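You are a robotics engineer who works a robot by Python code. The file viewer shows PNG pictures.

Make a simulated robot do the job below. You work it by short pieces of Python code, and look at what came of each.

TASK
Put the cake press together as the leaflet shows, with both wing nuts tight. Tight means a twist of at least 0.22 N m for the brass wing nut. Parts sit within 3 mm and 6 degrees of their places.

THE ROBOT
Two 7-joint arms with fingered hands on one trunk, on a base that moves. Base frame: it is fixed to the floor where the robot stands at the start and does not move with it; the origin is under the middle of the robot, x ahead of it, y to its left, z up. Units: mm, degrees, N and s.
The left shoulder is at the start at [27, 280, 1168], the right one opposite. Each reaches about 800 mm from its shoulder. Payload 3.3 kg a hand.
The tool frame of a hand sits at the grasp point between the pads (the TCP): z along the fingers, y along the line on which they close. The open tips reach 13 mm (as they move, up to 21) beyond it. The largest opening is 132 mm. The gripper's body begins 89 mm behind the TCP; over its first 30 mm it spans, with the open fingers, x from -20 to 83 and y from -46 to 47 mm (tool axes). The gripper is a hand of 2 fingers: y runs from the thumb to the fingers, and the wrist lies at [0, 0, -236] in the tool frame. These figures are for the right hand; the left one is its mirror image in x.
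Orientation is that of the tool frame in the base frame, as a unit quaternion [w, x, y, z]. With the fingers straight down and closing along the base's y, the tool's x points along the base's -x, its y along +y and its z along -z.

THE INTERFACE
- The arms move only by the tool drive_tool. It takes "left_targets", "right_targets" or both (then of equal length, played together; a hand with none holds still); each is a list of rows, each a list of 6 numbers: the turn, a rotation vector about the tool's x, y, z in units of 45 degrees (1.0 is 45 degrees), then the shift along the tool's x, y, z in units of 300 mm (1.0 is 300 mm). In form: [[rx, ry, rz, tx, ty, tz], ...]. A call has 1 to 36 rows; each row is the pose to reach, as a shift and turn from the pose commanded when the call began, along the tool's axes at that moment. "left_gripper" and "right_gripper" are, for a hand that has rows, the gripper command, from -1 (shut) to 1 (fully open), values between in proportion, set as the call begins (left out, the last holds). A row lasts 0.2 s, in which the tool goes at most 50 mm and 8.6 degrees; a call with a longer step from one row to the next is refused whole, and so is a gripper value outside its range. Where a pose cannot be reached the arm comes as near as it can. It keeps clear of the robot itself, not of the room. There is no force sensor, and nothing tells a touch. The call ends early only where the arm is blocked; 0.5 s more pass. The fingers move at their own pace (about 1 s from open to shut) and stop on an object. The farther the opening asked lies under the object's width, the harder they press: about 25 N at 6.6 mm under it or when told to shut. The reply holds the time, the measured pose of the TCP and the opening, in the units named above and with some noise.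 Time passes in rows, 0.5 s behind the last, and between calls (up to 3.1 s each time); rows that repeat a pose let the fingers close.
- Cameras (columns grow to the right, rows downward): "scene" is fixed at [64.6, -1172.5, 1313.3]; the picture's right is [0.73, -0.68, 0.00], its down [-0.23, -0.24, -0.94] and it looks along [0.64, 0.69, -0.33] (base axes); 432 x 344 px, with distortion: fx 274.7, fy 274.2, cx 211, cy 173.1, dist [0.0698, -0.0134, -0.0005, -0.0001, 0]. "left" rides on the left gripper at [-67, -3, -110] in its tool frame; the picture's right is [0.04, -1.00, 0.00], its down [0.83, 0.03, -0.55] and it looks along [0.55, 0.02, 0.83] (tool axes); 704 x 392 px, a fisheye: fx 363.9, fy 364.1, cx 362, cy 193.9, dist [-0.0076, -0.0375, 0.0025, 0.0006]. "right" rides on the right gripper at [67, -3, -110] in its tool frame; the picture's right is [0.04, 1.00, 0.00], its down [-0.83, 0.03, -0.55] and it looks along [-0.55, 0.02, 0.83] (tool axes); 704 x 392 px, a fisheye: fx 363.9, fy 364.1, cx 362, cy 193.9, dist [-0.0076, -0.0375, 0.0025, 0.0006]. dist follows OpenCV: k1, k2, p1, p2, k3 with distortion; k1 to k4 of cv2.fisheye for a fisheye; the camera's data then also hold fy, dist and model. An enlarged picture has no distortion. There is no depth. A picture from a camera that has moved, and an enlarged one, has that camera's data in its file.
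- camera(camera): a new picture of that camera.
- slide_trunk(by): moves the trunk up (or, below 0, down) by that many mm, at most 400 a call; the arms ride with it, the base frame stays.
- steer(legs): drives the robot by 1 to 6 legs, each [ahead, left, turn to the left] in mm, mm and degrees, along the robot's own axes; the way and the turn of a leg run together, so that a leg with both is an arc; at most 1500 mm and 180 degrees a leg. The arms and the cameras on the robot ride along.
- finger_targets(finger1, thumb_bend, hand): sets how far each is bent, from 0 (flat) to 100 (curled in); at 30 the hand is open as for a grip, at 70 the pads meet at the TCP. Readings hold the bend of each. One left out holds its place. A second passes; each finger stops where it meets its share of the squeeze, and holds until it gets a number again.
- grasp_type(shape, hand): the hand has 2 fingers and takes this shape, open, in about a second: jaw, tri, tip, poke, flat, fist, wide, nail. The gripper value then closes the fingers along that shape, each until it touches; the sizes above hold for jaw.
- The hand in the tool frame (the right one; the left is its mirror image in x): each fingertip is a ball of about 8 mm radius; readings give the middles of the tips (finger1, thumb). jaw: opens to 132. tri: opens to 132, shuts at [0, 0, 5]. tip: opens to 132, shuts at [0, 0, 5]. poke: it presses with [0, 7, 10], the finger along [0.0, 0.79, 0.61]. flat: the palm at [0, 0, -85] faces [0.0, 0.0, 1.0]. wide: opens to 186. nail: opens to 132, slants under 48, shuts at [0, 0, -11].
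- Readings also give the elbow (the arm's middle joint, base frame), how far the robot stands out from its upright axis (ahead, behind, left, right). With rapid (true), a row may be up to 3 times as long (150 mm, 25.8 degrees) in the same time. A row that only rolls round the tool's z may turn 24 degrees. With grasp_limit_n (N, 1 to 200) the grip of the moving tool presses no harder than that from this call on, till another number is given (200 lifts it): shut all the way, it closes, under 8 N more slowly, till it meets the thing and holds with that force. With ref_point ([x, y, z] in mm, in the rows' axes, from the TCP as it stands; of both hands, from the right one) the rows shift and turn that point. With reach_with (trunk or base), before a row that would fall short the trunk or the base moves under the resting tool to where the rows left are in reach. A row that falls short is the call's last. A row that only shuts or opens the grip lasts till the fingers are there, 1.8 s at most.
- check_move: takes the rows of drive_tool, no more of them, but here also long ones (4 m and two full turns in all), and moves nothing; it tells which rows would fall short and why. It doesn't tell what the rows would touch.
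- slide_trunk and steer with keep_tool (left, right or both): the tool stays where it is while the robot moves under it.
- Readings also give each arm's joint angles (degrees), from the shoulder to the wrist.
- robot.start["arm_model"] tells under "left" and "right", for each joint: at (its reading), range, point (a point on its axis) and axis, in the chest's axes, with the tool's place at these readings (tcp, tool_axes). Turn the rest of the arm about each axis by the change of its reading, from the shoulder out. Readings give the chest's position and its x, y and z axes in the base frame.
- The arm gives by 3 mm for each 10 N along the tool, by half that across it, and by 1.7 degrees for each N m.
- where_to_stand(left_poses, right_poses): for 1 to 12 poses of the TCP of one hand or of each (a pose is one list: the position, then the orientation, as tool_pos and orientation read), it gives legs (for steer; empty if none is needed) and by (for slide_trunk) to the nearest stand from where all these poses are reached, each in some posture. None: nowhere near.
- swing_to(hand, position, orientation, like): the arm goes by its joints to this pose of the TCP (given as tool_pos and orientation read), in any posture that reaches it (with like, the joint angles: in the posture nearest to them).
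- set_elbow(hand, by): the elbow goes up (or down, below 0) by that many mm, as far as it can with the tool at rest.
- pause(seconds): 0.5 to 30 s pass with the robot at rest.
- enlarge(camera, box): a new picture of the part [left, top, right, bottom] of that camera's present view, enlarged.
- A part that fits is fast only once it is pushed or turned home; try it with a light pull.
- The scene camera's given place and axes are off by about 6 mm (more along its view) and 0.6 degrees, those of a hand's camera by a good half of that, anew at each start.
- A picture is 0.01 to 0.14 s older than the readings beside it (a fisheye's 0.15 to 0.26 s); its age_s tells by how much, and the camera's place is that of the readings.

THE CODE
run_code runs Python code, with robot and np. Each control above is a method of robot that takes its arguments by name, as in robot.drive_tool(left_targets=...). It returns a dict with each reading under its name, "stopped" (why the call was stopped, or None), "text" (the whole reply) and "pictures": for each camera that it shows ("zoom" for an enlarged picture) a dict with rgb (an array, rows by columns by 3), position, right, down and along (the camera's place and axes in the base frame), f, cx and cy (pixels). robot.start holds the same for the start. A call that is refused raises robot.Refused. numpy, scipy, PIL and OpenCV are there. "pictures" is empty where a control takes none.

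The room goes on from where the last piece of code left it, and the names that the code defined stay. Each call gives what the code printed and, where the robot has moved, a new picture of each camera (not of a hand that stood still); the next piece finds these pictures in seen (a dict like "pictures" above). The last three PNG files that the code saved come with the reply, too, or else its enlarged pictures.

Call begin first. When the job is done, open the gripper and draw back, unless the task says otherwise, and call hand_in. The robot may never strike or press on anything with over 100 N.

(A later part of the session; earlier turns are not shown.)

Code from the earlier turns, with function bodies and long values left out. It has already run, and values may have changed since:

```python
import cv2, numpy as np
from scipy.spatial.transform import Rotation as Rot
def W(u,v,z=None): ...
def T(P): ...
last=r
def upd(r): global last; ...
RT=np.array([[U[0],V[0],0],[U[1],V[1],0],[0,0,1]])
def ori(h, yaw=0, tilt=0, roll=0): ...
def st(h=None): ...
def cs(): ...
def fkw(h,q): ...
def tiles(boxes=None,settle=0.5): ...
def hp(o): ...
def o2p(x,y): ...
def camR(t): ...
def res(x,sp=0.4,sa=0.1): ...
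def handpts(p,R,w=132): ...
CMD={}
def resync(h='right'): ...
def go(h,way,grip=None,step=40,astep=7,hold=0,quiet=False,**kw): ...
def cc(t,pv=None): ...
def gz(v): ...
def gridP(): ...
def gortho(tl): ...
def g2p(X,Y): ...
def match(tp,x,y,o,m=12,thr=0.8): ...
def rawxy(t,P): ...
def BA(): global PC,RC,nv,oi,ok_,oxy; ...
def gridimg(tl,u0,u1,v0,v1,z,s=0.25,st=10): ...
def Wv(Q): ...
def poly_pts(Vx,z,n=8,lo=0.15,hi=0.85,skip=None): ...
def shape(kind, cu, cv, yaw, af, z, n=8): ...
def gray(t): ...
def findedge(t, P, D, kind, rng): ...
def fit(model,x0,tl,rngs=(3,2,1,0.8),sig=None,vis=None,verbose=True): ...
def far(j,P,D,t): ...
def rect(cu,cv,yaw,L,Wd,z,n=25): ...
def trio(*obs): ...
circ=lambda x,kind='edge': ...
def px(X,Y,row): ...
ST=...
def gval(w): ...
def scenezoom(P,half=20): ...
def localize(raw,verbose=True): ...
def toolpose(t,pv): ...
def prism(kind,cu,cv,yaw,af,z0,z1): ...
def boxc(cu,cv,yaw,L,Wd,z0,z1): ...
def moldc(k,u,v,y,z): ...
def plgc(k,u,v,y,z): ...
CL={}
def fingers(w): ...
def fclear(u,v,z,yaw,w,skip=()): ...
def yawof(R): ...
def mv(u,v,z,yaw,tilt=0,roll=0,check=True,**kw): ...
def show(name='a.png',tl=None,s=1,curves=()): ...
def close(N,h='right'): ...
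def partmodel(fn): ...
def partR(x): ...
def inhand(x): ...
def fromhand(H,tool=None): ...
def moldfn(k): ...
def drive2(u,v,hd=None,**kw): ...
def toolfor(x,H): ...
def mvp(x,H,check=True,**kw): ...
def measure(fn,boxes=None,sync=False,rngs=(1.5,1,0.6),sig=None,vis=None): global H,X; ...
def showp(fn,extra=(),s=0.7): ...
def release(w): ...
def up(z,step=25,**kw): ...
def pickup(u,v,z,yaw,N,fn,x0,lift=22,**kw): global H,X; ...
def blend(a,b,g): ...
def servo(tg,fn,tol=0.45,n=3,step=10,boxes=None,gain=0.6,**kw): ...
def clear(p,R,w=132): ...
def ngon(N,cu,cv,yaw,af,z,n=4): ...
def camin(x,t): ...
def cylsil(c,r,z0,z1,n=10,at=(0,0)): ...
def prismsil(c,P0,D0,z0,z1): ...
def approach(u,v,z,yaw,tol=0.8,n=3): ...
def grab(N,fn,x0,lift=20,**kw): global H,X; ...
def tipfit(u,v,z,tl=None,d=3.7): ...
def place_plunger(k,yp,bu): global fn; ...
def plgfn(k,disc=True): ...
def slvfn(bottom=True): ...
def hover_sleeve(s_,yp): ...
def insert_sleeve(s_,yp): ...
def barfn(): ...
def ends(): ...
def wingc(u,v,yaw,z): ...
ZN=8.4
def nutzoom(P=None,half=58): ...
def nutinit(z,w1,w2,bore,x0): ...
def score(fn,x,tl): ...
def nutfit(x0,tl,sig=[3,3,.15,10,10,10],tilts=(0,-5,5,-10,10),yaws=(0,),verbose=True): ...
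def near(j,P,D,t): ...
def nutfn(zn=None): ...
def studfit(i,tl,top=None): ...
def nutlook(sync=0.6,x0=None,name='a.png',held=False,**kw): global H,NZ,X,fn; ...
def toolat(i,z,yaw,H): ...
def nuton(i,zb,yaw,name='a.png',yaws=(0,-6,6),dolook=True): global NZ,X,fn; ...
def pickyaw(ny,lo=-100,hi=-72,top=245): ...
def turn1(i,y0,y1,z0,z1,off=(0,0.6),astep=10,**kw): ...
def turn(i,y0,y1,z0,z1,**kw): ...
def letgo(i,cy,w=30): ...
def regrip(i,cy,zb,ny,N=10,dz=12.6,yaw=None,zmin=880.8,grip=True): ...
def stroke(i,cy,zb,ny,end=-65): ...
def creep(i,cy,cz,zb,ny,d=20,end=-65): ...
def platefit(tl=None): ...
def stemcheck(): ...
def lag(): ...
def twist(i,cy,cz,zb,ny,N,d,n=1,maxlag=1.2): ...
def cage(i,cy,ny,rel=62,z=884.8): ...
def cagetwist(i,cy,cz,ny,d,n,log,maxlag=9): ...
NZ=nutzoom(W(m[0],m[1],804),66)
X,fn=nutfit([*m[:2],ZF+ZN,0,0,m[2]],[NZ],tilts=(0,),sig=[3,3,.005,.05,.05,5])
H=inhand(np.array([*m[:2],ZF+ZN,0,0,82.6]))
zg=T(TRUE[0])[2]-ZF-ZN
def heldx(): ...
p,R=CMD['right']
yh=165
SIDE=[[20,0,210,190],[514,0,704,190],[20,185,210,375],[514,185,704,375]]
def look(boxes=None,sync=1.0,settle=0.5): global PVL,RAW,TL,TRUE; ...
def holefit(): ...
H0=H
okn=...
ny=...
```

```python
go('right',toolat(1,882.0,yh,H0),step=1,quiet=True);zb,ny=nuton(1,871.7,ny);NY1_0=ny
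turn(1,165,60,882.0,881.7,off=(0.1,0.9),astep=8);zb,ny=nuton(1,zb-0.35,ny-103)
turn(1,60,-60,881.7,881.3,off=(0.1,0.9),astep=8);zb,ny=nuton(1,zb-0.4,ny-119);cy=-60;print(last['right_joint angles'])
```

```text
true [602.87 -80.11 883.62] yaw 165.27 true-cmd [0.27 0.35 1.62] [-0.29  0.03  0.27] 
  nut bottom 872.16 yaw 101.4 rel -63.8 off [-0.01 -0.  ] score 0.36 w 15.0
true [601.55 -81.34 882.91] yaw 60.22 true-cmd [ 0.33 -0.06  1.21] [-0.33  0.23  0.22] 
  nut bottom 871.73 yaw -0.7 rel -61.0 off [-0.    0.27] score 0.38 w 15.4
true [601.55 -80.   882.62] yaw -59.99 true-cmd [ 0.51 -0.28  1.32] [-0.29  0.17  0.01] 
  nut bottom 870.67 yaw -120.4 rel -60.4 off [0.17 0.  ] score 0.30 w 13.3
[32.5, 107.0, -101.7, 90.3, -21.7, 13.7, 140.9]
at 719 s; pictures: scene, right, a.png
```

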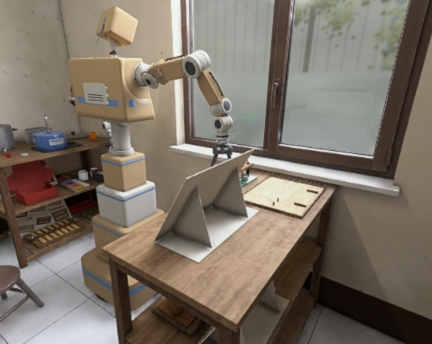

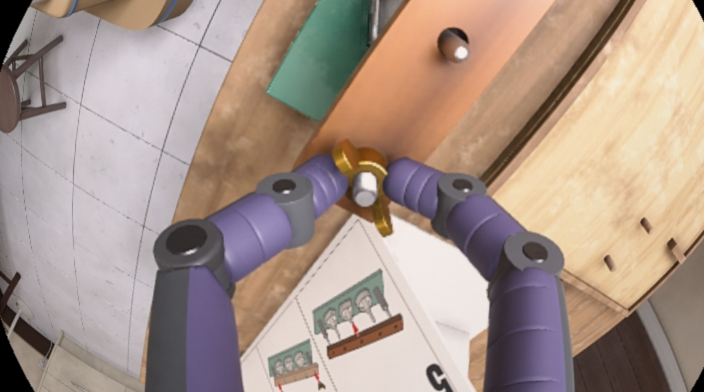

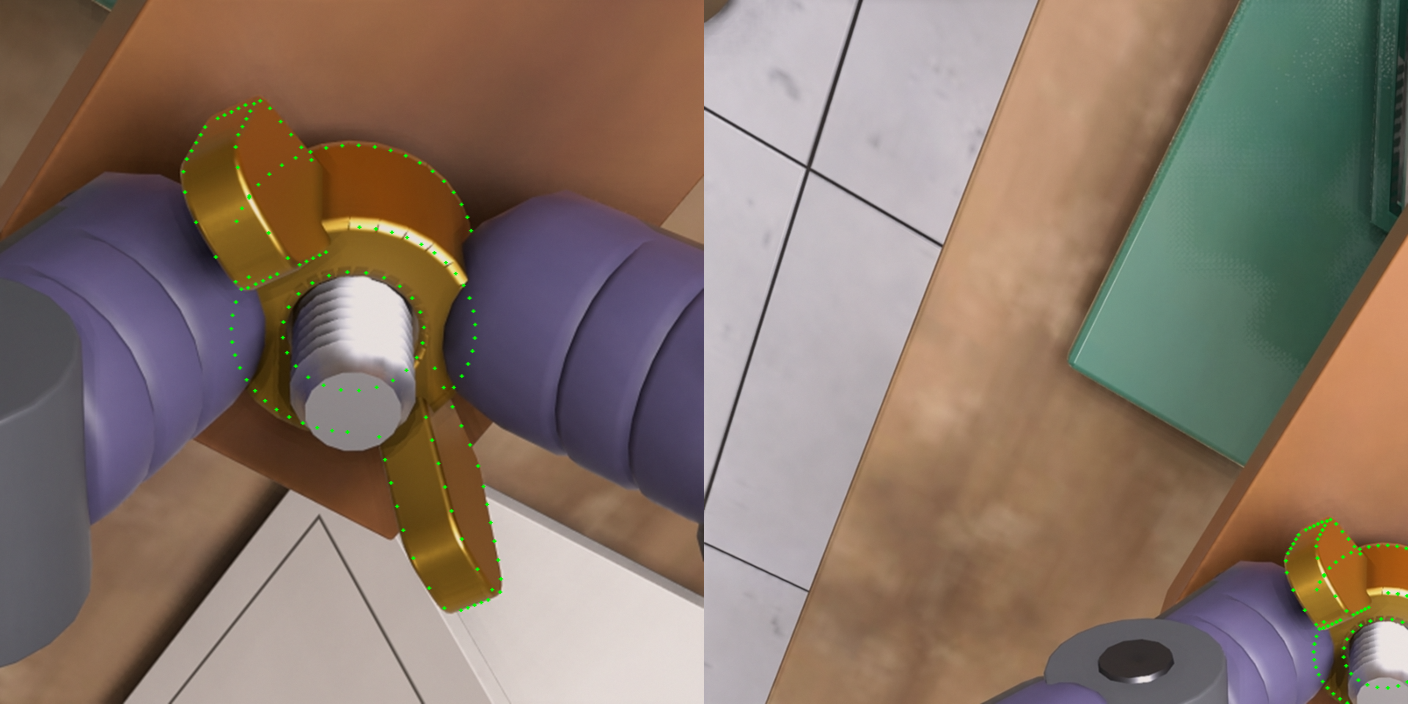

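```python
def stroke(i,cy,zb,ny,lim,end=-65):
    letgo(i,cy);cy,cz,zb,ny=regrip(i,cy,zb,ny)
    e=max(end,cy-max(ny-lim,0))
    if cy-e>5: turn(i,cy,e,cz,max(880.6,cz-1.25*(cy-e)/360),astep=10)
    ny0=ny;zb,ny=nuton(i,zb-1.25*(cy-e)/360,ny-(cy-e),yaws=(0,-6,6,12))
    return e,zb,ny,(cy-e)-(ny0-ny)
for k in range(4):
    cy,zb,ny,slip=stroke(1,cy,zb,ny,-1250);print('---',cy,round(zb,2),round(ny,1),'slip %.1f'%slip,'expect z %.2f'%(871.7+(ny-NY1_0)/360*1.25))
    if slip>8 or ny<-1240: break
```

```text
true [601.76 -80.92 914.07] yaw 159.14 true-cmd [ 0.18 -0.47  0.07] [-0.2   0.06  0.14] 
  nut bottom 871.54 yaw -120.0 rel 80.8 off [-0.12  0.  ] score 0.35 w 29.7
true [602.09 -80.04 885.53] yaw 159.16 true-cmd [0.51 0.41 0.26] [-0.16  0.14  0.16] 
true [601.54 -80.6  882.18] yaw -64.81 true-cmd [ 0.21 -0.69 -0.31] [0.21 0.03 0.19] 
  nut bottom 870.02 yaw -346.7 rel 78.2 off [ 0.01 -0.08] score 0.33 w 13.1
--- -65 870.02 -346.7 slip -2.6 expect z 870.14
true [601.42 -80.1  914.45] yaw 112.94 true-cmd [-0.16  0.35  0.45] [ 0.07  0.23 -0.06] 
  nut bottom 870.65 yaw -346.4 rel 80.6 off [-0.    0.01] score 0.44 w 30.5
at [602.78 -80.28 881.8 ] err [ 1.2   0.17 -2.82] ang [ 0.   0.  -0.2] w 30.5
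true [602.34 -81.16 884.14] yaw 112.89 true-cmd [ 0.76 -0.71 -0.47] [-0.17  0.   -0.11] 
true [601.33 -80.24 881.71] yaw -64.99 true-cmd [ 0.   -0.33 -0.29] [-0.03 -0.18  0.01] 
  nut bottom 869.40 yaw -526.5 rel 78.4 off [0. 0.] score 0.30 w 12.5
--- -65 869.4 -526.5 slip -2.1 expect z 869.52
true [601.55 -80.98 914.  ] yaw 113.19 true-cmd [-0.03 -0.53  0.  ] [ 0.19 -0.28  0.19] 
  nut bottom 870.11 yaw -526.4 rel 80.4 off [-0.  0.] score 0.46 w 30.9
at [600.87 -79.67 880.8 ] err [-0.71  0.78 -3.2 ] ang [0.1  0.13 0.02] w 30.9
true [601.   -80.21 883.57] yaw 113.06 true-cmd [-0.58  0.24 -0.44] [0.07 0.2  0.06] 
true [601.34 -80.04 881.32] yaw -65.19 true-cmd [ 0.01 -0.13 -0.07] [-0.07 -0.04 -0.19] 
  nut bottom 868.67 yaw -706.8 rel 78.4 off [ 0.01 -0.01] score 0.29 w 14.5
--- -65 868.67 -706.8 slip -2.3 expect z 868.89
true [601.35 -80.61 914.79] yaw 113.01 true-cmd [-0.23 -0.16  0.79] [ 0.09 -0.07  0.01] 
  nut bottom 869.56 yaw -706.5 rel 80.5 off [-0.  0.] score 0.46 w 31.2
at [603.07 -77.48 881.9 ] err [ 1.49  2.97 -1.37] ang [ 0.13 -0.1  -0.2 ] w 31.2
true [601.81 -79.82 882.54] yaw 112.95 true-cmd [ 0.23  0.63 -0.73] [ 0.09 -0.07 -0.05] 
true [601.29 -79.74 880.4 ] yaw -65.02 true-cmd [-0.03  0.17 -0.25] [-0.16 -0.   -0.02] 
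  nut bottom 868.19 yaw -886.8 rel 78.2 off [ 0. -0.] score 0.30 w 12.0
--- -65 868.19 -886.8 slip -2.3 expect z 868.27
at 781 s; pictures: scene, right, a.png
```

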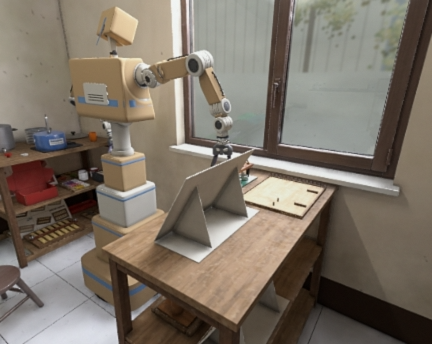

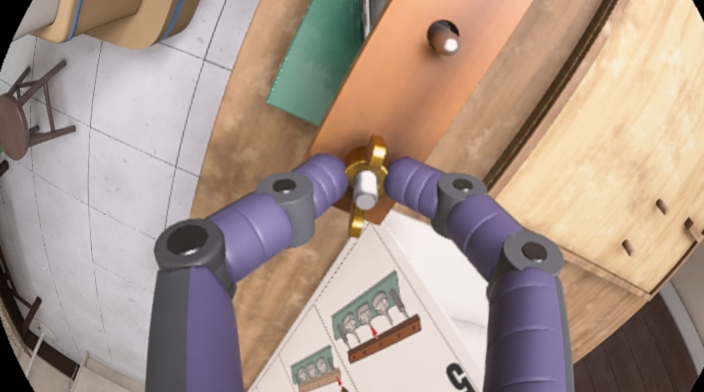

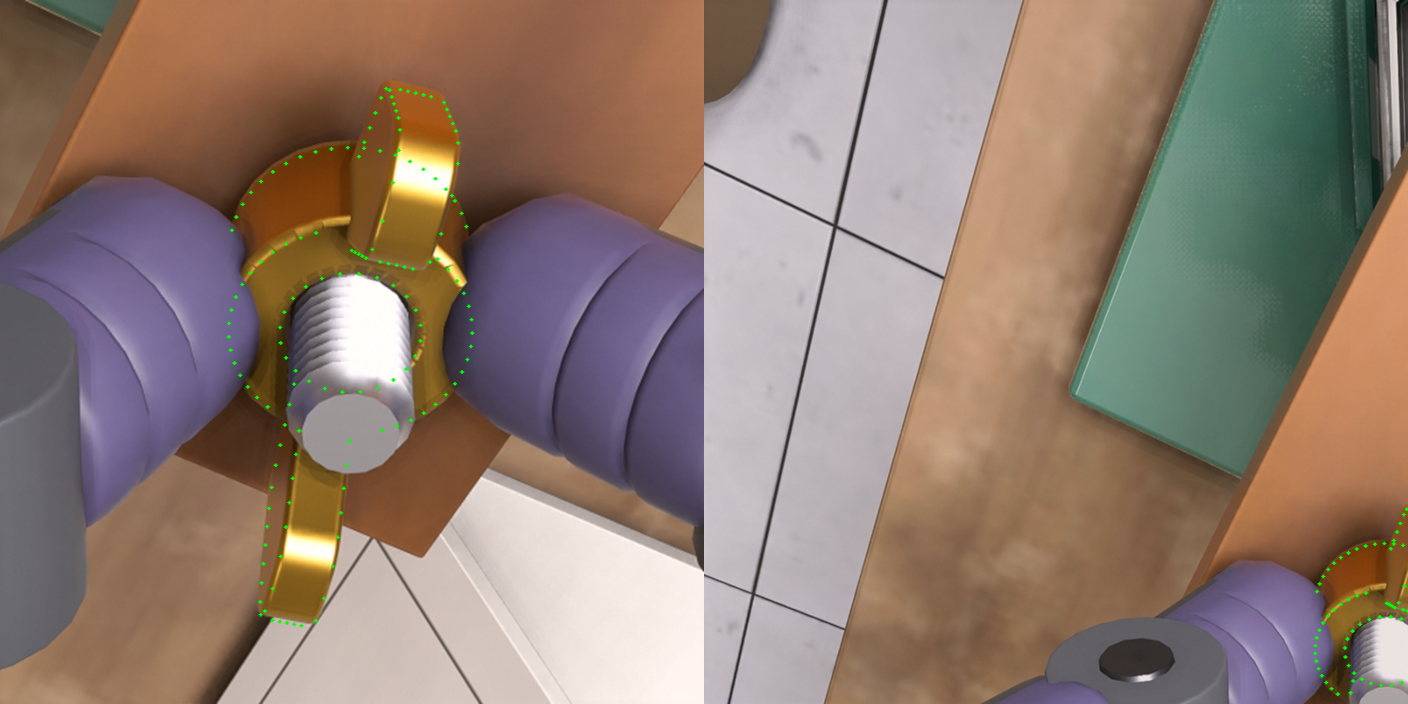

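```python
for k in range(2):
    cy,zb,ny,slip=stroke(1,cy,min(zb,871.7+(ny-NY1_0)/360*1.25),ny,-1250);print('---',cy,round(zb,2),round(ny,1),'slip %.1f'%slip,'expect z %.2f'%(871.7+(ny-NY1_0)/360*1.25))
    if slip>8 or ny<-1240: break
letgo(1,cy,w=26);go('right',CMD['right'],grip=gval(17),hold=2,quiet=True)
cy,cz,ny=cage(1,cy,ny);L1=[];print(cy,cz,ny,last['right_width'],last['right_joint angles'])
cy,ny=cagetwist(1,cy,cz,ny,5,6,L1)
```

```text
true [602.05 -80.77 914.53] yaw 113.09 true-cmd [ 0.47 -0.32  0.53] [-0.43 -0.01  0.09] 
  nut bottom 868.81 yaw -886.5 rel 80.4 off [-0. -0.] score 0.46 w 30.6
true [601.11 -79.86 883.02] yaw 112.95 true-cmd [-0.47  0.59  0.22] [-0.09  0.11 -0.05] 
true [601.12 -80.23 879.62] yaw -65.08 true-cmd [-0.21 -0.33 -0.98] [ 0.25 -0.26 -0.08] 
  nut bottom 867.41 yaw -1066.4 rel 78.7 off [0.   0.12] score 0.28 w 13.5
--- -65 867.41 -1066.4 slip -1.9 expect z 867.64
true [601.36 -80.37 913.58] yaw 112.80 true-cmd [-0.22  0.08 -0.42] [-0.03 -0.08 -0.2 ] 
  nut bottom 868.16 yaw -1066.5 rel 80.7 off [-0.  0.] score 0.45 w 30.6
true [601.19 -80.71 883.3 ] yaw 112.86 true-cmd [-0.39 -0.26  0.5 ] [ 0.01 -0.01 -0.14] 
true [601.43 -79.53 880.3 ] yaw -64.88 true-cmd [ 0.1   0.37 -0.3 ] [ 0.34 -0.12  0.12] 
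  nut bottom 867.38 yaw -1246.2 rel 78.7 off [ 0. -0.] score 0.28 w 12.4
--- -65 867.38 -1246.2 slip -1.7 expect z 867.02
at [602.36 -77.43 912.7 ] err [ 0.78  3.02 -1.3 ] ang [ 0.24 -0.09 -0.02] w 26.3
at [602.4  -77.74 912.4 ] err [ 0.82  2.71 -1.6 ] ang [ 0.24 -0.09 -0.02] w 16.4
at [603.91 -77.86 912.9 ] err [ 2.33  2.59 -1.1 ] ang [ 0.11 -0.03  0.26] w 15.9
true [602.07 -80.48 913.99] yaw 75.94 true-cmd [ 0.49 -0.03 -0.01] [-0.01 -0.03  0.15] 
  nut bottom 867.59 yaw -1246.2 rel -62.1 off [-0.   0.1] score 0.40 w 15.9
true [601.98 -81.56 886.48] yaw 75.89 true-cmd [ 0.4  -1.11 -0.32] [-0.03 -0.02  0.1 ] 
75.78950929005578 884.8 -1246.177954722122 15.9 [-25.9, 108.8, -72.0, 91.2, 9.5, 15.5, 22.6]
true [601.9  -80.22 884.62] yaw 70.61 true-cmd [ 0.32  0.23 -0.18] [ 0.11  0.16 -0.18] 
  nut bottom 867.57 yaw -1246.4 rel -57.0 off [-0.   0.2] score 0.42 w 15.9
   hand 71 nut moved 0.2 lag -0.18
true [601.82 -79.98 884.78] yaw 65.56 true-cmd [ 0.24  0.47 -0.02] [ 0.25  0.28 -0.22] 
  nut bottom 867.55 yaw -1246.4 rel -52.0 off [-0.    0.22] score 0.45 w 15.9
   hand 66 nut moved 0.0 lag -0.22
at [602.94 -77.14 884.5 ] err [ 1.36  3.31 -0.3 ] ang [ 0.39 -0.27  0.08] w 15.9
true [602.11 -79.77 884.67] yaw 60.95 true-cmd [ 0.53  0.68 -0.13] [ 0.4  -0.13  0.16] 
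  nut bottom 867.53 yaw -1246.4 rel -47.3 off [-0.    0.26] score 0.43 w 15.9
   hand 61 nut moved -0.0 lag 0.16
true [601.41 -79.46 885.23] yaw 55.92 true-cmd [-0.17  0.99  0.43] [ 0.5  -0.04  0.13] 
  nut bottom 867.54 yaw -1246.4 rel -42.4 off [-0.    0.23] score 0.43 w 15.9
   hand 56 nut moved 0.1 lag 0.13
true [602.07 -80.01 884.95] yaw 50.87 true-cmd [0.49 0.44 0.15] [ 0.14 -0.25  0.08] 
  nut bottom 867.55 yaw -1246.4 rel -37.2 off [-0.    0.29] score 0.45 w 15.9
   hand 51 nut moved -0.1 lag 0.08
true [601.54 -80.28 884.7 ] yaw 45.92 true-cmd [-0.04  0.17 -0.1 ] [ 0.24 -0.24  0.13] 
  nut bottom 867.71 yaw -1246.7 rel -32.6 off [-0.    0.23] score 0.41 w 18.2
   hand 46 nut moved 0.3 lag 0.13
at 827 s; pictures: scene, right, a.png
```

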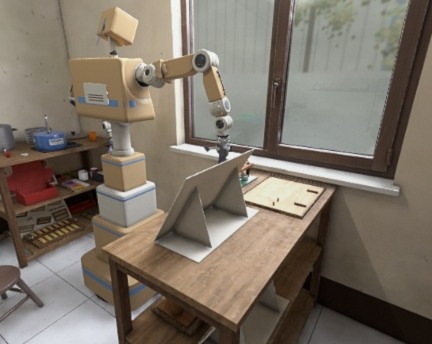

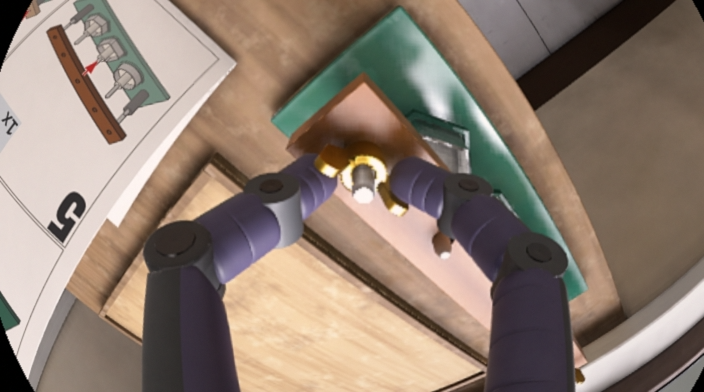

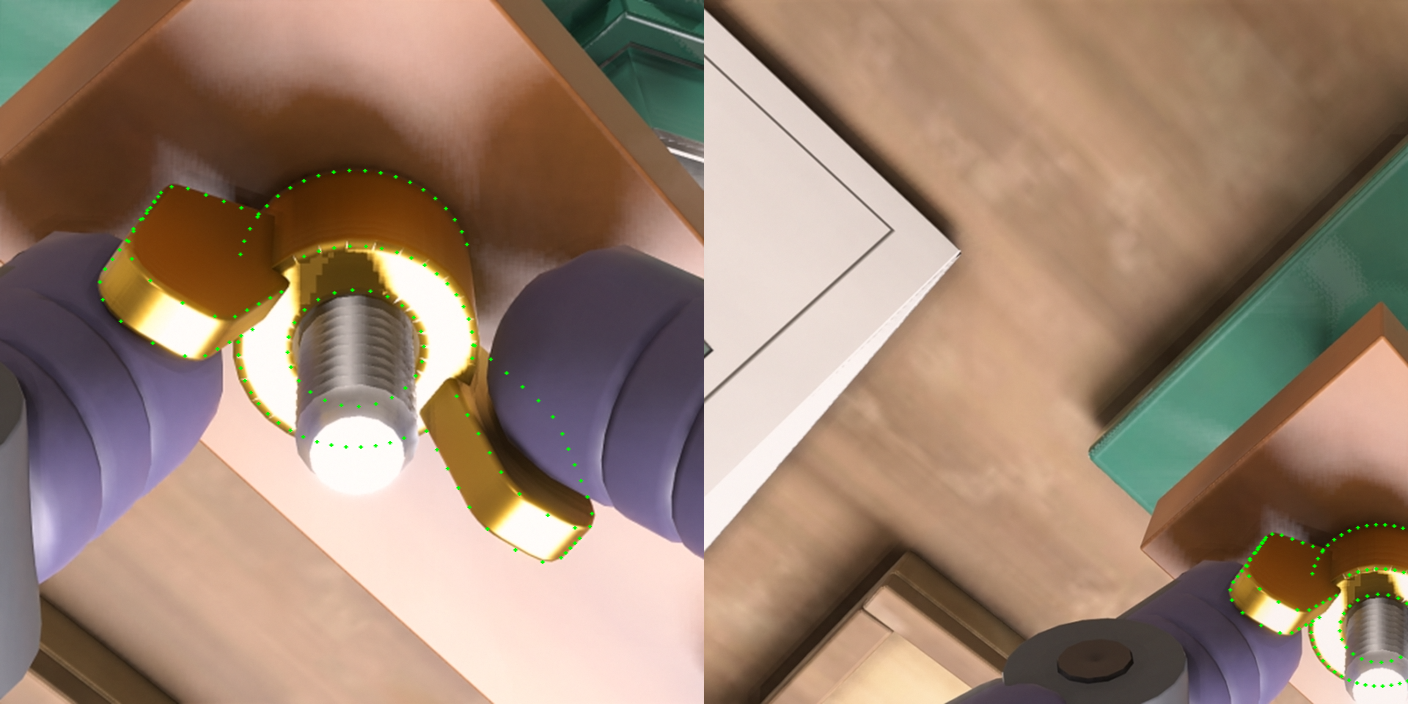

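```python
def cagetwist(i,cy,cz,ny,d,n,log,maxlag=9):
    for k in range(n):
        turn(i,cy,cy-d,cz,cz,off=(0,0),astep=3.4);cy-=d;ny0=ny
        look(sync=False);rel=(ny-cy+90)%180-90
        zb,ny=nuton(i,866.7,ny-max(0,min(d,rel+30)),yaws=(0,-3,3),dolook=False)
        log.append((cy,ny,lag(),(ny-yawof(TRUE[1])+90)%180-90));print('   hand %.0f nut moved %.1f lag %.2f'%(cy,ny0-ny,lag()))
        if lag()>maxlag: break
    return cy,ny
cy,ny=cagetwist(1,cy,cz,ny,10,11,L1,maxlag=0.8);print(np.array(L1),last['right_joint angles'])
```

```text
true [601.57 -80.13 884.7 ] yaw 35.90 true-cmd [-0.01  0.32 -0.1 ] [ 0.34 -0.09  0.12] 
  nut bottom 867.58 yaw -1260.9 rel -36.8 off [-0.    0.29] score 0.37 w 16.2
   hand 36 nut moved 14.3 lag 0.12
true [601.63 -79.79 884.16] yaw 25.92 true-cmd [ 0.05  0.66 -0.64] [0.44 0.08 0.13] 
  nut bottom 867.02 yaw -1269.6 rel -35.6 off [0.18 0.  ] score 0.34 w 15.5
   hand 26 nut moved 8.7 lag 0.13
true [601.51 -79.82 884.32] yaw 15.98 true-cmd [-0.07  0.63 -0.48] [ 0.2  -0.04  0.19] 
  nut bottom 866.92 yaw -1280.0 rel -36.0 off [0.21 0.  ] score 0.38 w 15.9
   hand 16 nut moved 10.4 lag 0.19
true [601.99 -80.15 884.48] yaw 5.94 true-cmd [ 0.41  0.3  -0.32] [0.48 0.15 0.15] 
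  nut bottom 866.83 yaw -1288.8 rel -34.7 off [0.27 0.  ] score 0.36 w 16.2
   hand 6 nut moved 8.8 lag 0.15
true [601.96 -80.44 884.08] yaw -4.29 true-cmd [ 0.38  0.01 -0.72] [ 0.25  0.19 -0.08] 
  nut bottom 866.96 yaw -1298.8 rel -34.5 off [0.34 0.  ] score 0.37 w 14.9
   hand -4 nut moved 10.0 lag -0.08
true [601.54 -80.14 884.97] yaw -14.24 true-cmd [-0.04  0.31  0.17] [ 0.12 -0.11 -0.03] 
  nut bottom 866.83 yaw -1307.2 rel -32.9 off [0.01 0.  ] score 0.31 w 16.0
   hand -14 nut moved 8.4 lag -0.03
true [602.14 -80.17 885.  ] yaw -24.21 true-cmd [0.56 0.28 0.2 ] [0.32 0.19 0.  ] 
  nut bottom 866.56 yaw -1316.7 rel -32.5 off [0.25 0.01] score 0.27 w 16.8
   hand -24 nut moved 9.5 lag 0.00
at [601.24 -77.91 883.2 ] err [-0.34  2.54 -1.6 ] ang [0.06 0.15 0.19] w 16.7
true [601.63 -79.71 884.95] yaw -33.93 true-cmd [0.05 0.74 0.15] [0.19 0.22 0.28] 
  nut bottom 866.58 yaw -1325.5 rel -31.6 off [0. 0.] score 0.26 w 16.8
   hand -34 nut moved 8.8 lag 0.28
true [601.82 -80.33 884.61] yaw -44.07 true-cmd [ 0.24  0.12 -0.19] [ 0.54 -0.12  0.14] 
  nut bottom 867.20 yaw -1335.0 rel -31.0 off [0.55 0.22] score 0.38 w 17.0
   hand -44 nut moved 9.6 lag 0.14
true [601.37 -79.64 884.96] yaw -54.18 true-cmd [-0.21  0.81  0.16] [ 0.25 -0.15  0.03] 
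  nut bottom 866.59 yaw -1344.3 rel -30.1 off [0.   0.28] score 0.33 w 17.1
   hand -54 nut moved 9.3 lag 0.03
true [601.52 -79.96 884.59] yaw -64.03 true-cmd [-0.06  0.49 -0.21] [0.44 0.04 0.18] 
  nut bottom 866.48 yaw -1353.5 rel -29.5 off [0. 0.] score 0.32 w 17.9
   hand -64 nut moved 9.2 lag 0.18
[[   70.79 -1246.37    -0.18    15.9 ]
 [   65.79 -1246.41    -0.22    15.9 ]
 [   60.79 -1246.37     0.16    15.9 ]
 [   55.79 -1246.44     0.13    15.9 ]
 [   50.79 -1246.38     0.08    15.9 ]
 [   45.79 -1246.68     0.13    18.2 ]
 [   35.79 -1260.93     0.12   -36.83]
 [   25.79 -1269.63     0.13   -35.55]
 [   15.79 -1280.03     0.19   -36.01]
 [    5.79 -1288.78     0.15   -34.72]
 [   -4.21 -1298.8     -0.08   -34.51]
 [  -14.21 -1307.18    -0.03   -32.94]
 [  -24.21 -1316.71     0.     -32.51]
 [  -34.21 -1325.49     0.28   -31.56]
 [  -44.21 -1335.05     0.14   -30.98]
 [  -54.21 -1344.33     0.03   -30.14]
 [  -64.21 -1353.55     0.18   -29.52]] [0.2, 106.8, -84.5, 90.7, -5.4, 16.3, 154.2]
at 844 s; pictures: scene, right, a.png
```

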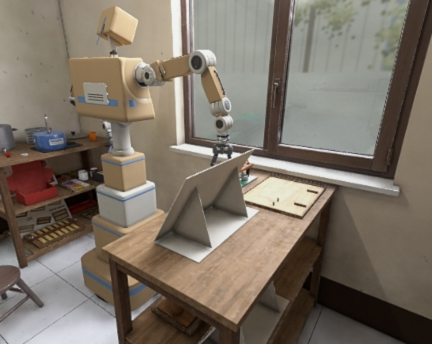

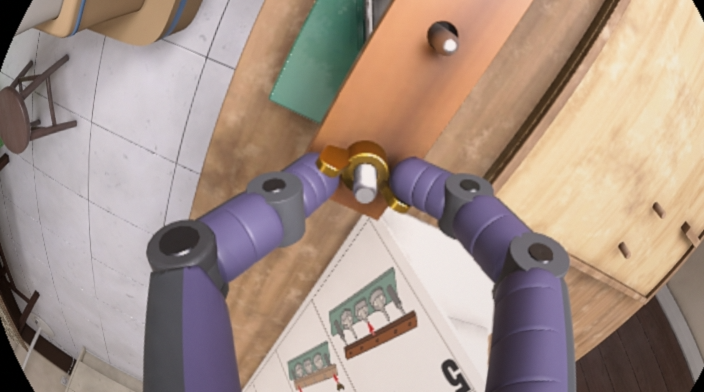

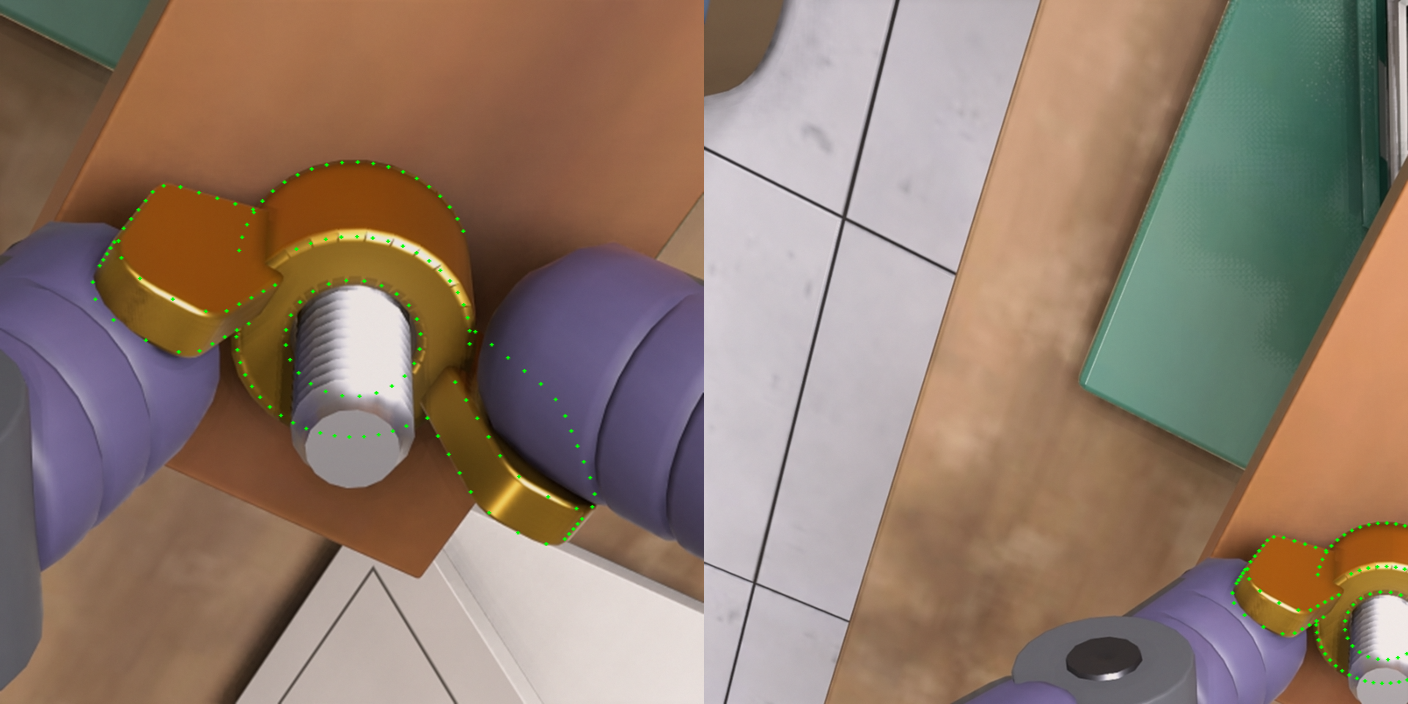

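```python
turn(1,cy,cy+20,cz,cz,off=(0,0),astep=5);cy+=20
go('right',toolat(1,914,cy,(np.zeros(3),)),step=10,quiet=True)
cy,cz,ny=cage(1,cy,ny);L2=[];print(cy,cz,ny,last['right_width'],last['right_joint angles'])
cy,ny=cagetwist(1,cy,cz,ny,4,7,L2);base1=np.mean([l[2] for l in L2]);print('baseline',base1)
cy,ny=cagetwist(1,cy,cz,ny,8,8,L2,maxlag=base1+1.1);print(np.array(L2))
```

```text
at [602.91 -77.75 912.4 ] err [ 1.33  2.7  -1.6 ] ang [0.17 0.2  0.17] w 17.9
true [602.28 -79.73 913.69] yaw 148.30 true-cmd [ 0.7   0.72 -0.31] [ 0.11  0.14 -0.15] 
  nut bottom 867.48 yaw -1353.5 rel -61.8 off [-0.08  0.  ] score 0.35 w 17.9
true [601.32 -80.21 887.21] yaw 148.66 true-cmd [-0.26  0.24  0.41] [-0.13 -0.06  0.2 ] 
148.4527300830514 884.8 -1353.4780443988775 17.9 [-44.3, 111.0, -64.7, 90.3, 21.4, 14.4, -43.6]
true [601.34 -80.71 884.52] yaw 144.60 true-cmd [-0.24 -0.26 -0.28] [-0.01  0.04  0.14] 
  nut bottom 867.18 yaw -1353.6 rel -58.1 off [-0.01  0.  ] score 0.34 w 17.9
   hand 144 nut moved 0.1 lag 0.14
true [601.41 -81.27 884.35] yaw 140.59 true-cmd [-0.17 -0.82 -0.45] [0.11 0.13 0.14] 
  nut bottom 867.35 yaw -1353.7 rel -54.3 off [-0.12  0.  ] score 0.35 w 17.9
   hand 140 nut moved 0.2 lag 0.14
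true [601.16 -80.85 884.3 ] yaw 136.56 true-cmd [-0.42 -0.4  -0.5 ] [ 0.48 -0.22  0.1 ] 
  nut bottom 867.22 yaw -1353.5 rel -50.1 off [-0.  0.] score 0.37 w 17.9
   hand 136 nut moved -0.2 lag 0.10
true [601.37 -80.95 884.34] yaw 132.53 true-cmd [-0.21 -0.5  -0.46] [ 0.15 -0.34  0.08] 
  nut bottom 867.45 yaw -1353.7 rel -46.2 off [-0.11 -0.  ] score 0.38 w 17.9
   hand 132 nut moved 0.2 lag 0.08
true [601.75 -80.07 884.34] yaw 128.52 true-cmd [ 0.17  0.38 -0.46] [ 0.21 -0.25  0.06] 
  nut bottom 867.39 yaw -1353.4 rel -42.0 off [-0.01  0.01] score 0.33 w 17.9
   hand 128 nut moved -0.3 lag 0.06
true [601.26 -79.8  884.29] yaw 124.50 true-cmd [-0.32  0.65 -0.51] [ 0.29 -0.17  0.05] 
  nut bottom 867.36 yaw -1353.5 rel -38.0 off [-0.01  0.01] score 0.35 w 17.9
   hand 124 nut moved 0.1 lag 0.05
true [601.73 -80.69 884.19] yaw 120.53 true-cmd [ 0.15 -0.24 -0.61] [ 0.34 -0.12  0.08] 
  nut bottom 867.41 yaw -1353.5 rel -34.1 off [-0.  0.] score 0.36 w 17.2
   hand 120 nut moved 0.0 lag 0.08
baseline 0.09295682561338861
true [602.52 -81.23 884.54] yaw 112.91 true-cmd [ 0.94 -0.78 -0.26] [ 0.48 -0.11  0.45] 
  nut bottom 867.23 yaw -1355.6 rel -28.5 off [-0.    0.04] score 0.37 w 17.7
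   hand 112 nut moved 2.1 lag 0.45
true [601.77 -80.24 885.01] yaw 104.70 true-cmd [0.19 0.21 0.21] [ 0.3  -0.31  0.25] 
  nut bottom 867.32 yaw -1363.4 rel -28.1 off [-0.  0.] score 0.37 w 16.4
   hand 104 nut moved 7.8 lag 0.25
true [601.7  -80.7  884.38] yaw 96.81 true-cmd [ 0.12 -0.25 -0.42] [0.19 0.05 0.35] 
  nut bottom 867.40 yaw -1370.9 rel -27.7 off [-0.    0.09] score 0.36 w 17.9
   hand 96 nut moved 7.5 lag 0.35
true [602.24 -81.53 884.7 ] yaw 88.86 true-cmd [ 0.66 -1.08 -0.1 ] [0.3  0.11 0.41] 
  nut bottom 867.29 yaw -1378.4 rel -27.3 off [-0.    0.08] score 0.36 w 17.2
   hand 88 nut moved 7.5 lag 0.41
true [602.02 -80.41 884.85] yaw 80.90 true-cmd [0.44 0.04 0.05] [0.24 0.01 0.44] 
  nut bottom 867.14 yaw -1386.5 rel -27.4 off [-0. -0.] score 0.35 w 16.0
   hand 80 nut moved 8.0 lag 0.44
at [602.64 -79.02 881.9 ] err [ 1.06  1.43 -2.9 ] ang [ 0.41 -0.23  0.27] w 18.3
true [601.54 -81.13 884.15] yaw 72.94 true-cmd [-0.04 -0.68 -0.65] [ 0.42 -0.13  0.48] 
  nut bottom 867.13 yaw -1394.3 rel -27.2 off [0.   0.11] score 0.36 w 18.7
   hand 72 nut moved 7.8 lag 0.48
true [601.49 -81.2  884.84] yaw 65.24 true-cmd [-0.09 -0.75  0.04] [ 0.49 -0.1   0.79] 
  nut bottom 867.27 yaw -1401.1 rel -26.3 off [-0.   0.1] score 0.37 w 16.5
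   hand 64 nut moved 6.8 lag 0.79
true [601.43 -80.91 884.55] yaw 56.81 true-cmd [-0.15 -0.46 -0.25] [ 0.36 -0.17  0.36] 
  nut bottom 867.49 yaw -1409.0 rel -25.8 off [-0.    0.21] score 0.32 w 16.8
   hand 56 nut moved 7.9 lag 0.36
[[  144.45 -1353.55     0.14   -58.15]
 [  140.45 -1353.74     0.14   -54.33]
 [  136.45 -1353.51     0.1    -50.07]
 [  132.45 -1353.71     0.08   -46.24]
 [  128.45 -1353.44     0.06   -41.96]
 [  124.45 -1353.51     0.05   -38.01]
 [  120.45 -1353.52     0.08   -34.06]
 [  112.45 -1355.58     0.45   -28.49]
 [  104.45 -1363.39     0.25   -28.08]
 [   96.45 -1370.91     0.35   -27.72]
 [   88.45 -1378.45     0.41   -27.31]
 [   80.45 -1386.46     0.44   -27.36]
 [   72.45 -1394.28     0.48   -27.22]
 [   64.45 -1401.07     0.79   -26.31]
 [   56.45 -1409.01     0.36   -25.81]]
at 872 s; pictures: scene, right, a.png
```

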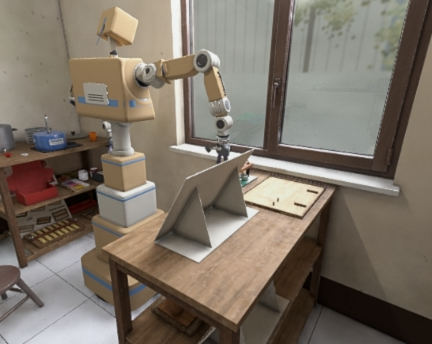

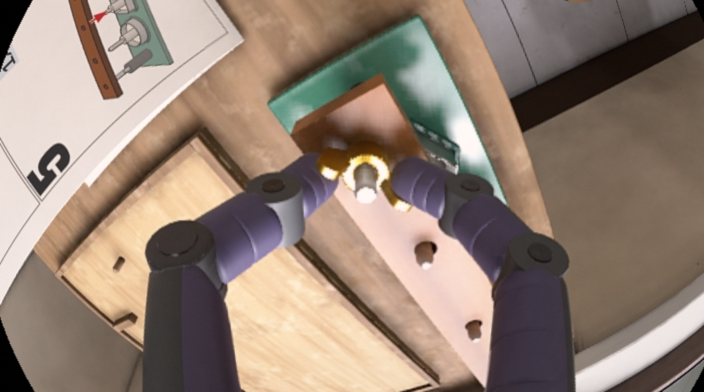

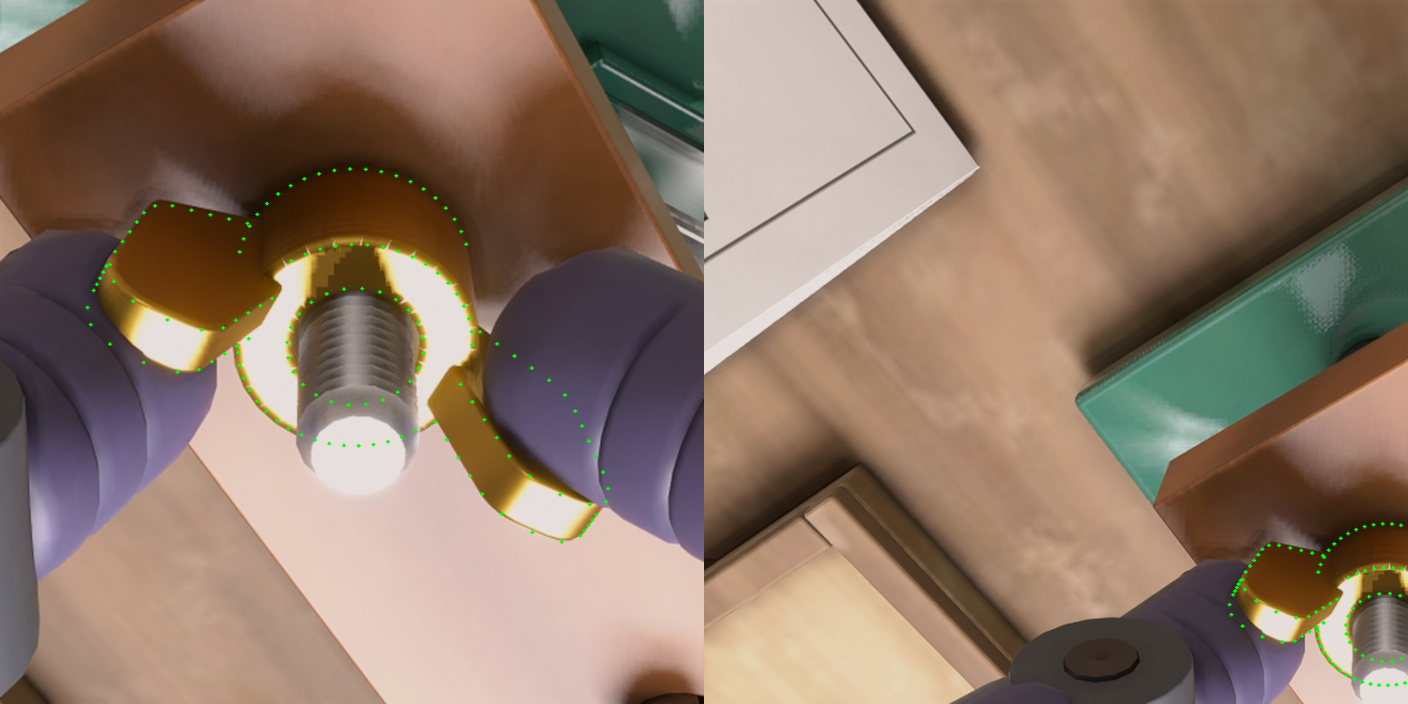

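```python
cy,ny=cagetwist(1,cy,cz,ny,6.5,5,L2,maxlag=base1+1.2);print(np.array(L2[-8:]));studfit(1,[NZ])
```

```text
true [601.74 -80.32 884.43] yaw 50.44 true-cmd [ 0.16  0.13 -0.37] [ 0.33 -0.02  0.49] 
  nut bottom 867.31 yaw -1415.7 rel -26.1 off [-0.    0.29] score 0.34 w 16.2
   hand 50 nut moved 6.7 lag 0.49
at [601.98 -79.7  881.8 ] err [ 0.4   0.75 -3.  ] ang [ 0.3  -0.17  0.58] w 19.2
true [601.65 -80.64 884.36] yaw 44.05 true-cmd [ 0.07 -0.19 -0.44] [ 0.4  -0.12  0.6 ] 
  nut bottom 867.37 yaw -1421.7 rel -25.7 off [-0.    0.26] score 0.32 w 18.6
   hand 43 nut moved 5.9 lag 0.60
true [600.82 -81.05 884.79] yaw 37.84 true-cmd [-0.76 -0.6  -0.01] [ 0.48 -0.04  0.89] 
  nut bottom 866.52 yaw -1427.9 rel -25.7 off [0.25 0.  ] score 0.32 w 15.8
   hand 37 nut moved 6.2 lag 0.89
true [601.67 -80.79 884.9 ] yaw 31.05 true-cmd [ 0.09 -0.34  0.1 ] [ 0.35 -0.1   0.6 ] 
  nut bottom 867.53 yaw -1434.4 rel -25.5 off [0.   0.46] score 0.35 w 17.1
   hand 30 nut moved 6.6 lag 0.60
true [601.09 -80.9  884.61] yaw 25.00 true-cmd [-0.49 -0.45 -0.19] [ 0.56 -0.16  1.05] 
  nut bottom 867.79 yaw -1440.3 rel -25.3 off [0.   0.59] score 0.34 w 18.1
   hand 24 nut moved 5.8 lag 1.05
[[   72.45 -1394.28     0.48   -27.22]
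 [   64.45 -1401.07     0.79   -26.31]
 [   56.45 -1409.01     0.36   -25.81]
 [   49.95 -1415.7      0.49   -26.15]
 [   43.45 -1421.65     0.6    -25.7 ]
 [   36.95 -1427.85     0.89   -25.7 ]
 [   30.45 -1434.42     0.6    -25.48]
 [   23.95 -1440.26     1.05   -25.26]]
[601.85 -80.42] n 66 med 0.02 inl 0.95
at 878 s; pictures: scene, right, a.png
```

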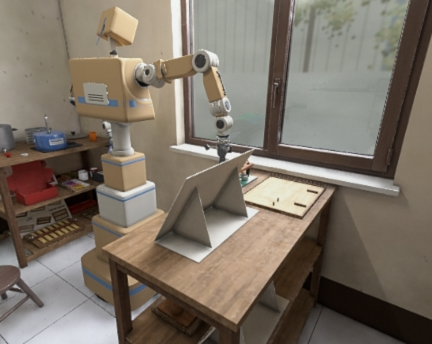

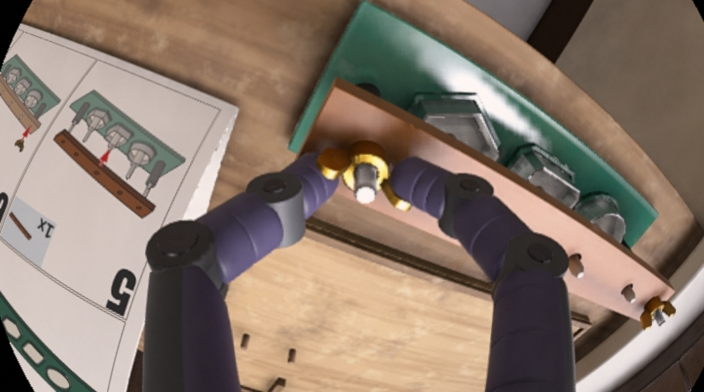

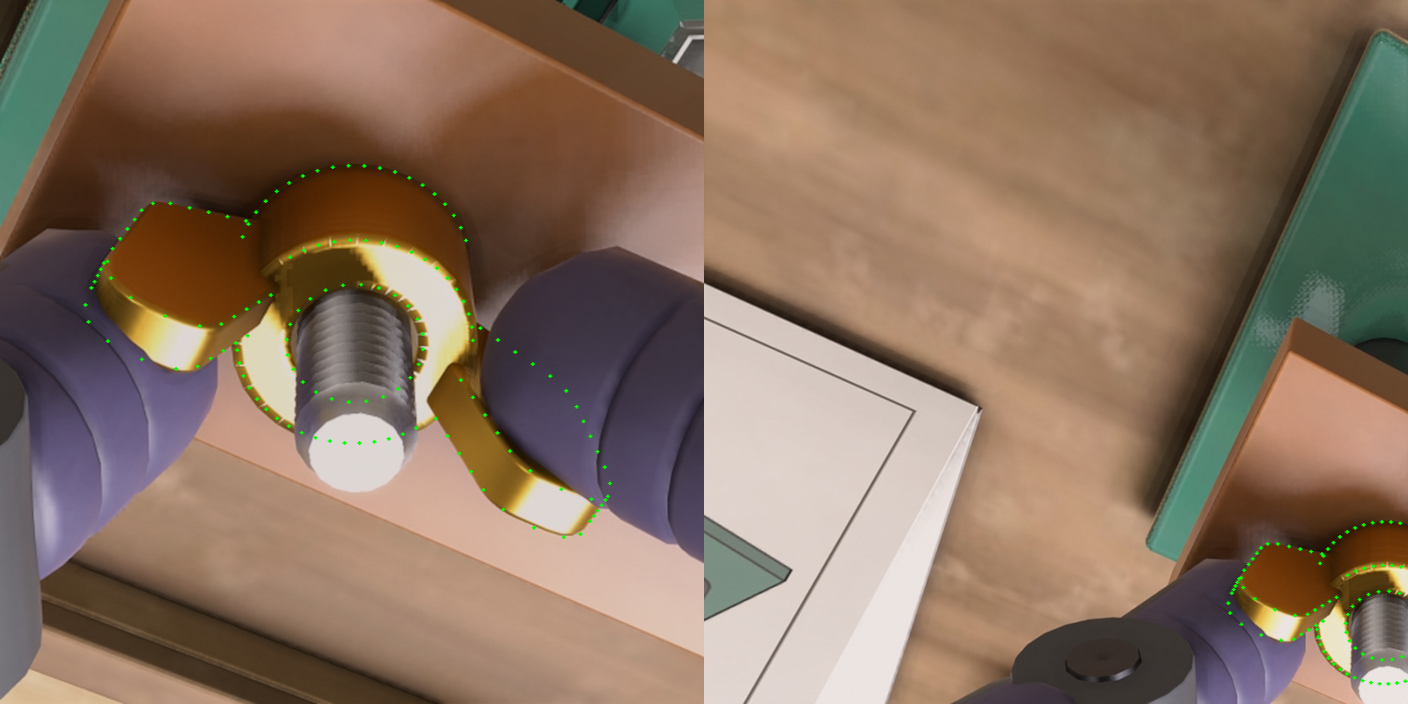

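```python
print(cy,cz,ny)
turn(1,cy,cy+25,cz,cz,off=(0,0),astep=5); cy+=25
letgo(1,cy,w=27)
look()
print(nuton(1,866.7,ny,dolook=False))
st()
```

```text
23.952730083051392 884.8 -1440.2560858384152
true [601.53 -80.9  914.76] yaw 48.88 true-cmd [-0.05 -0.45  0.76] [ 0.12 -0.3  -0.07] 
  nut bottom 867.41 yaw -1439.2 rel -48.1 off [-0.    0.41] score 0.40 w 26.1
(np.float64(867.4134347640461), np.float64(-1439.1958982462827))
left T [749.98 879.18 771.7 ] z-axis [-0.1  -0.52 -0.85] y-axis [-0.9   0.41 -0.15] w 131.9 j [17.7, 60.6, -61.9, 93.6, -48.3, 1.9, -104.6] elb [ 641.38 1109.9  1156.7 ]
right T [601.62 -79.01 914.3 ] z-axis [ 0.01 -0.   -1.  ] y-axis [0.66 0.75 0.  ] w 26.1 j [-23.8, 114.0, -76.8, 94.6, 13.1, 17.3, 50.6] elb [ 625.59   31.83 1393.7 ]
at 882 s; pictures: scene, right, a.png
```

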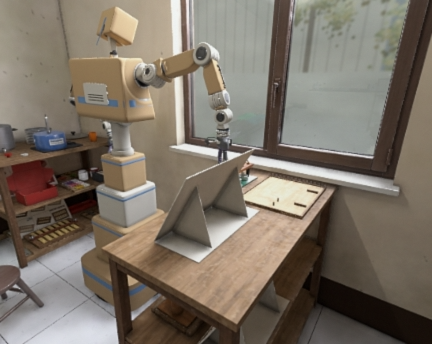

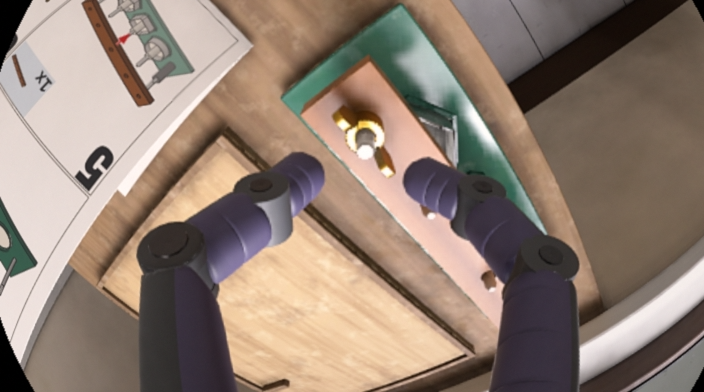

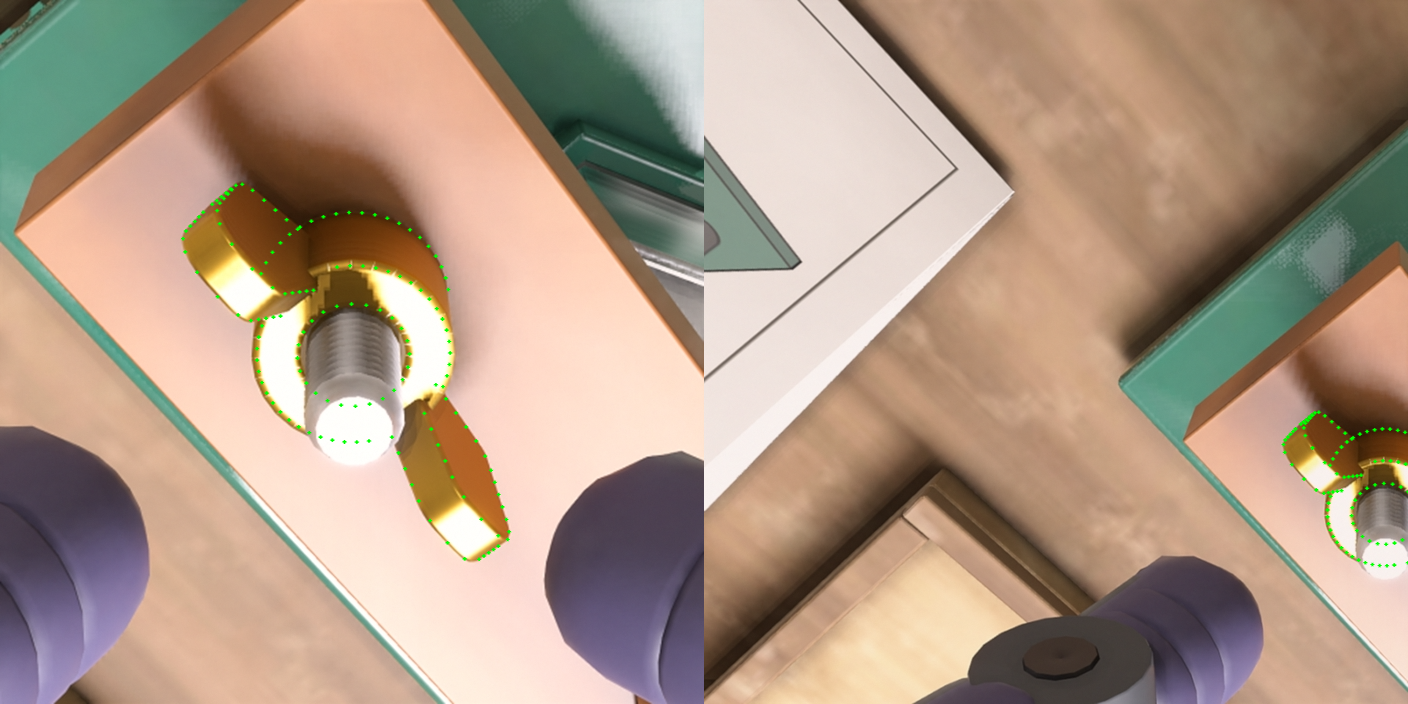

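```python
up(965)
```

```text
at [604.02 -80.24 962.8 ] err [ 2.49  0.67 -2.2 ] ang [-0.17 -0.06  0.05] w 26.2
at 883 s; pictures: scene, right
```

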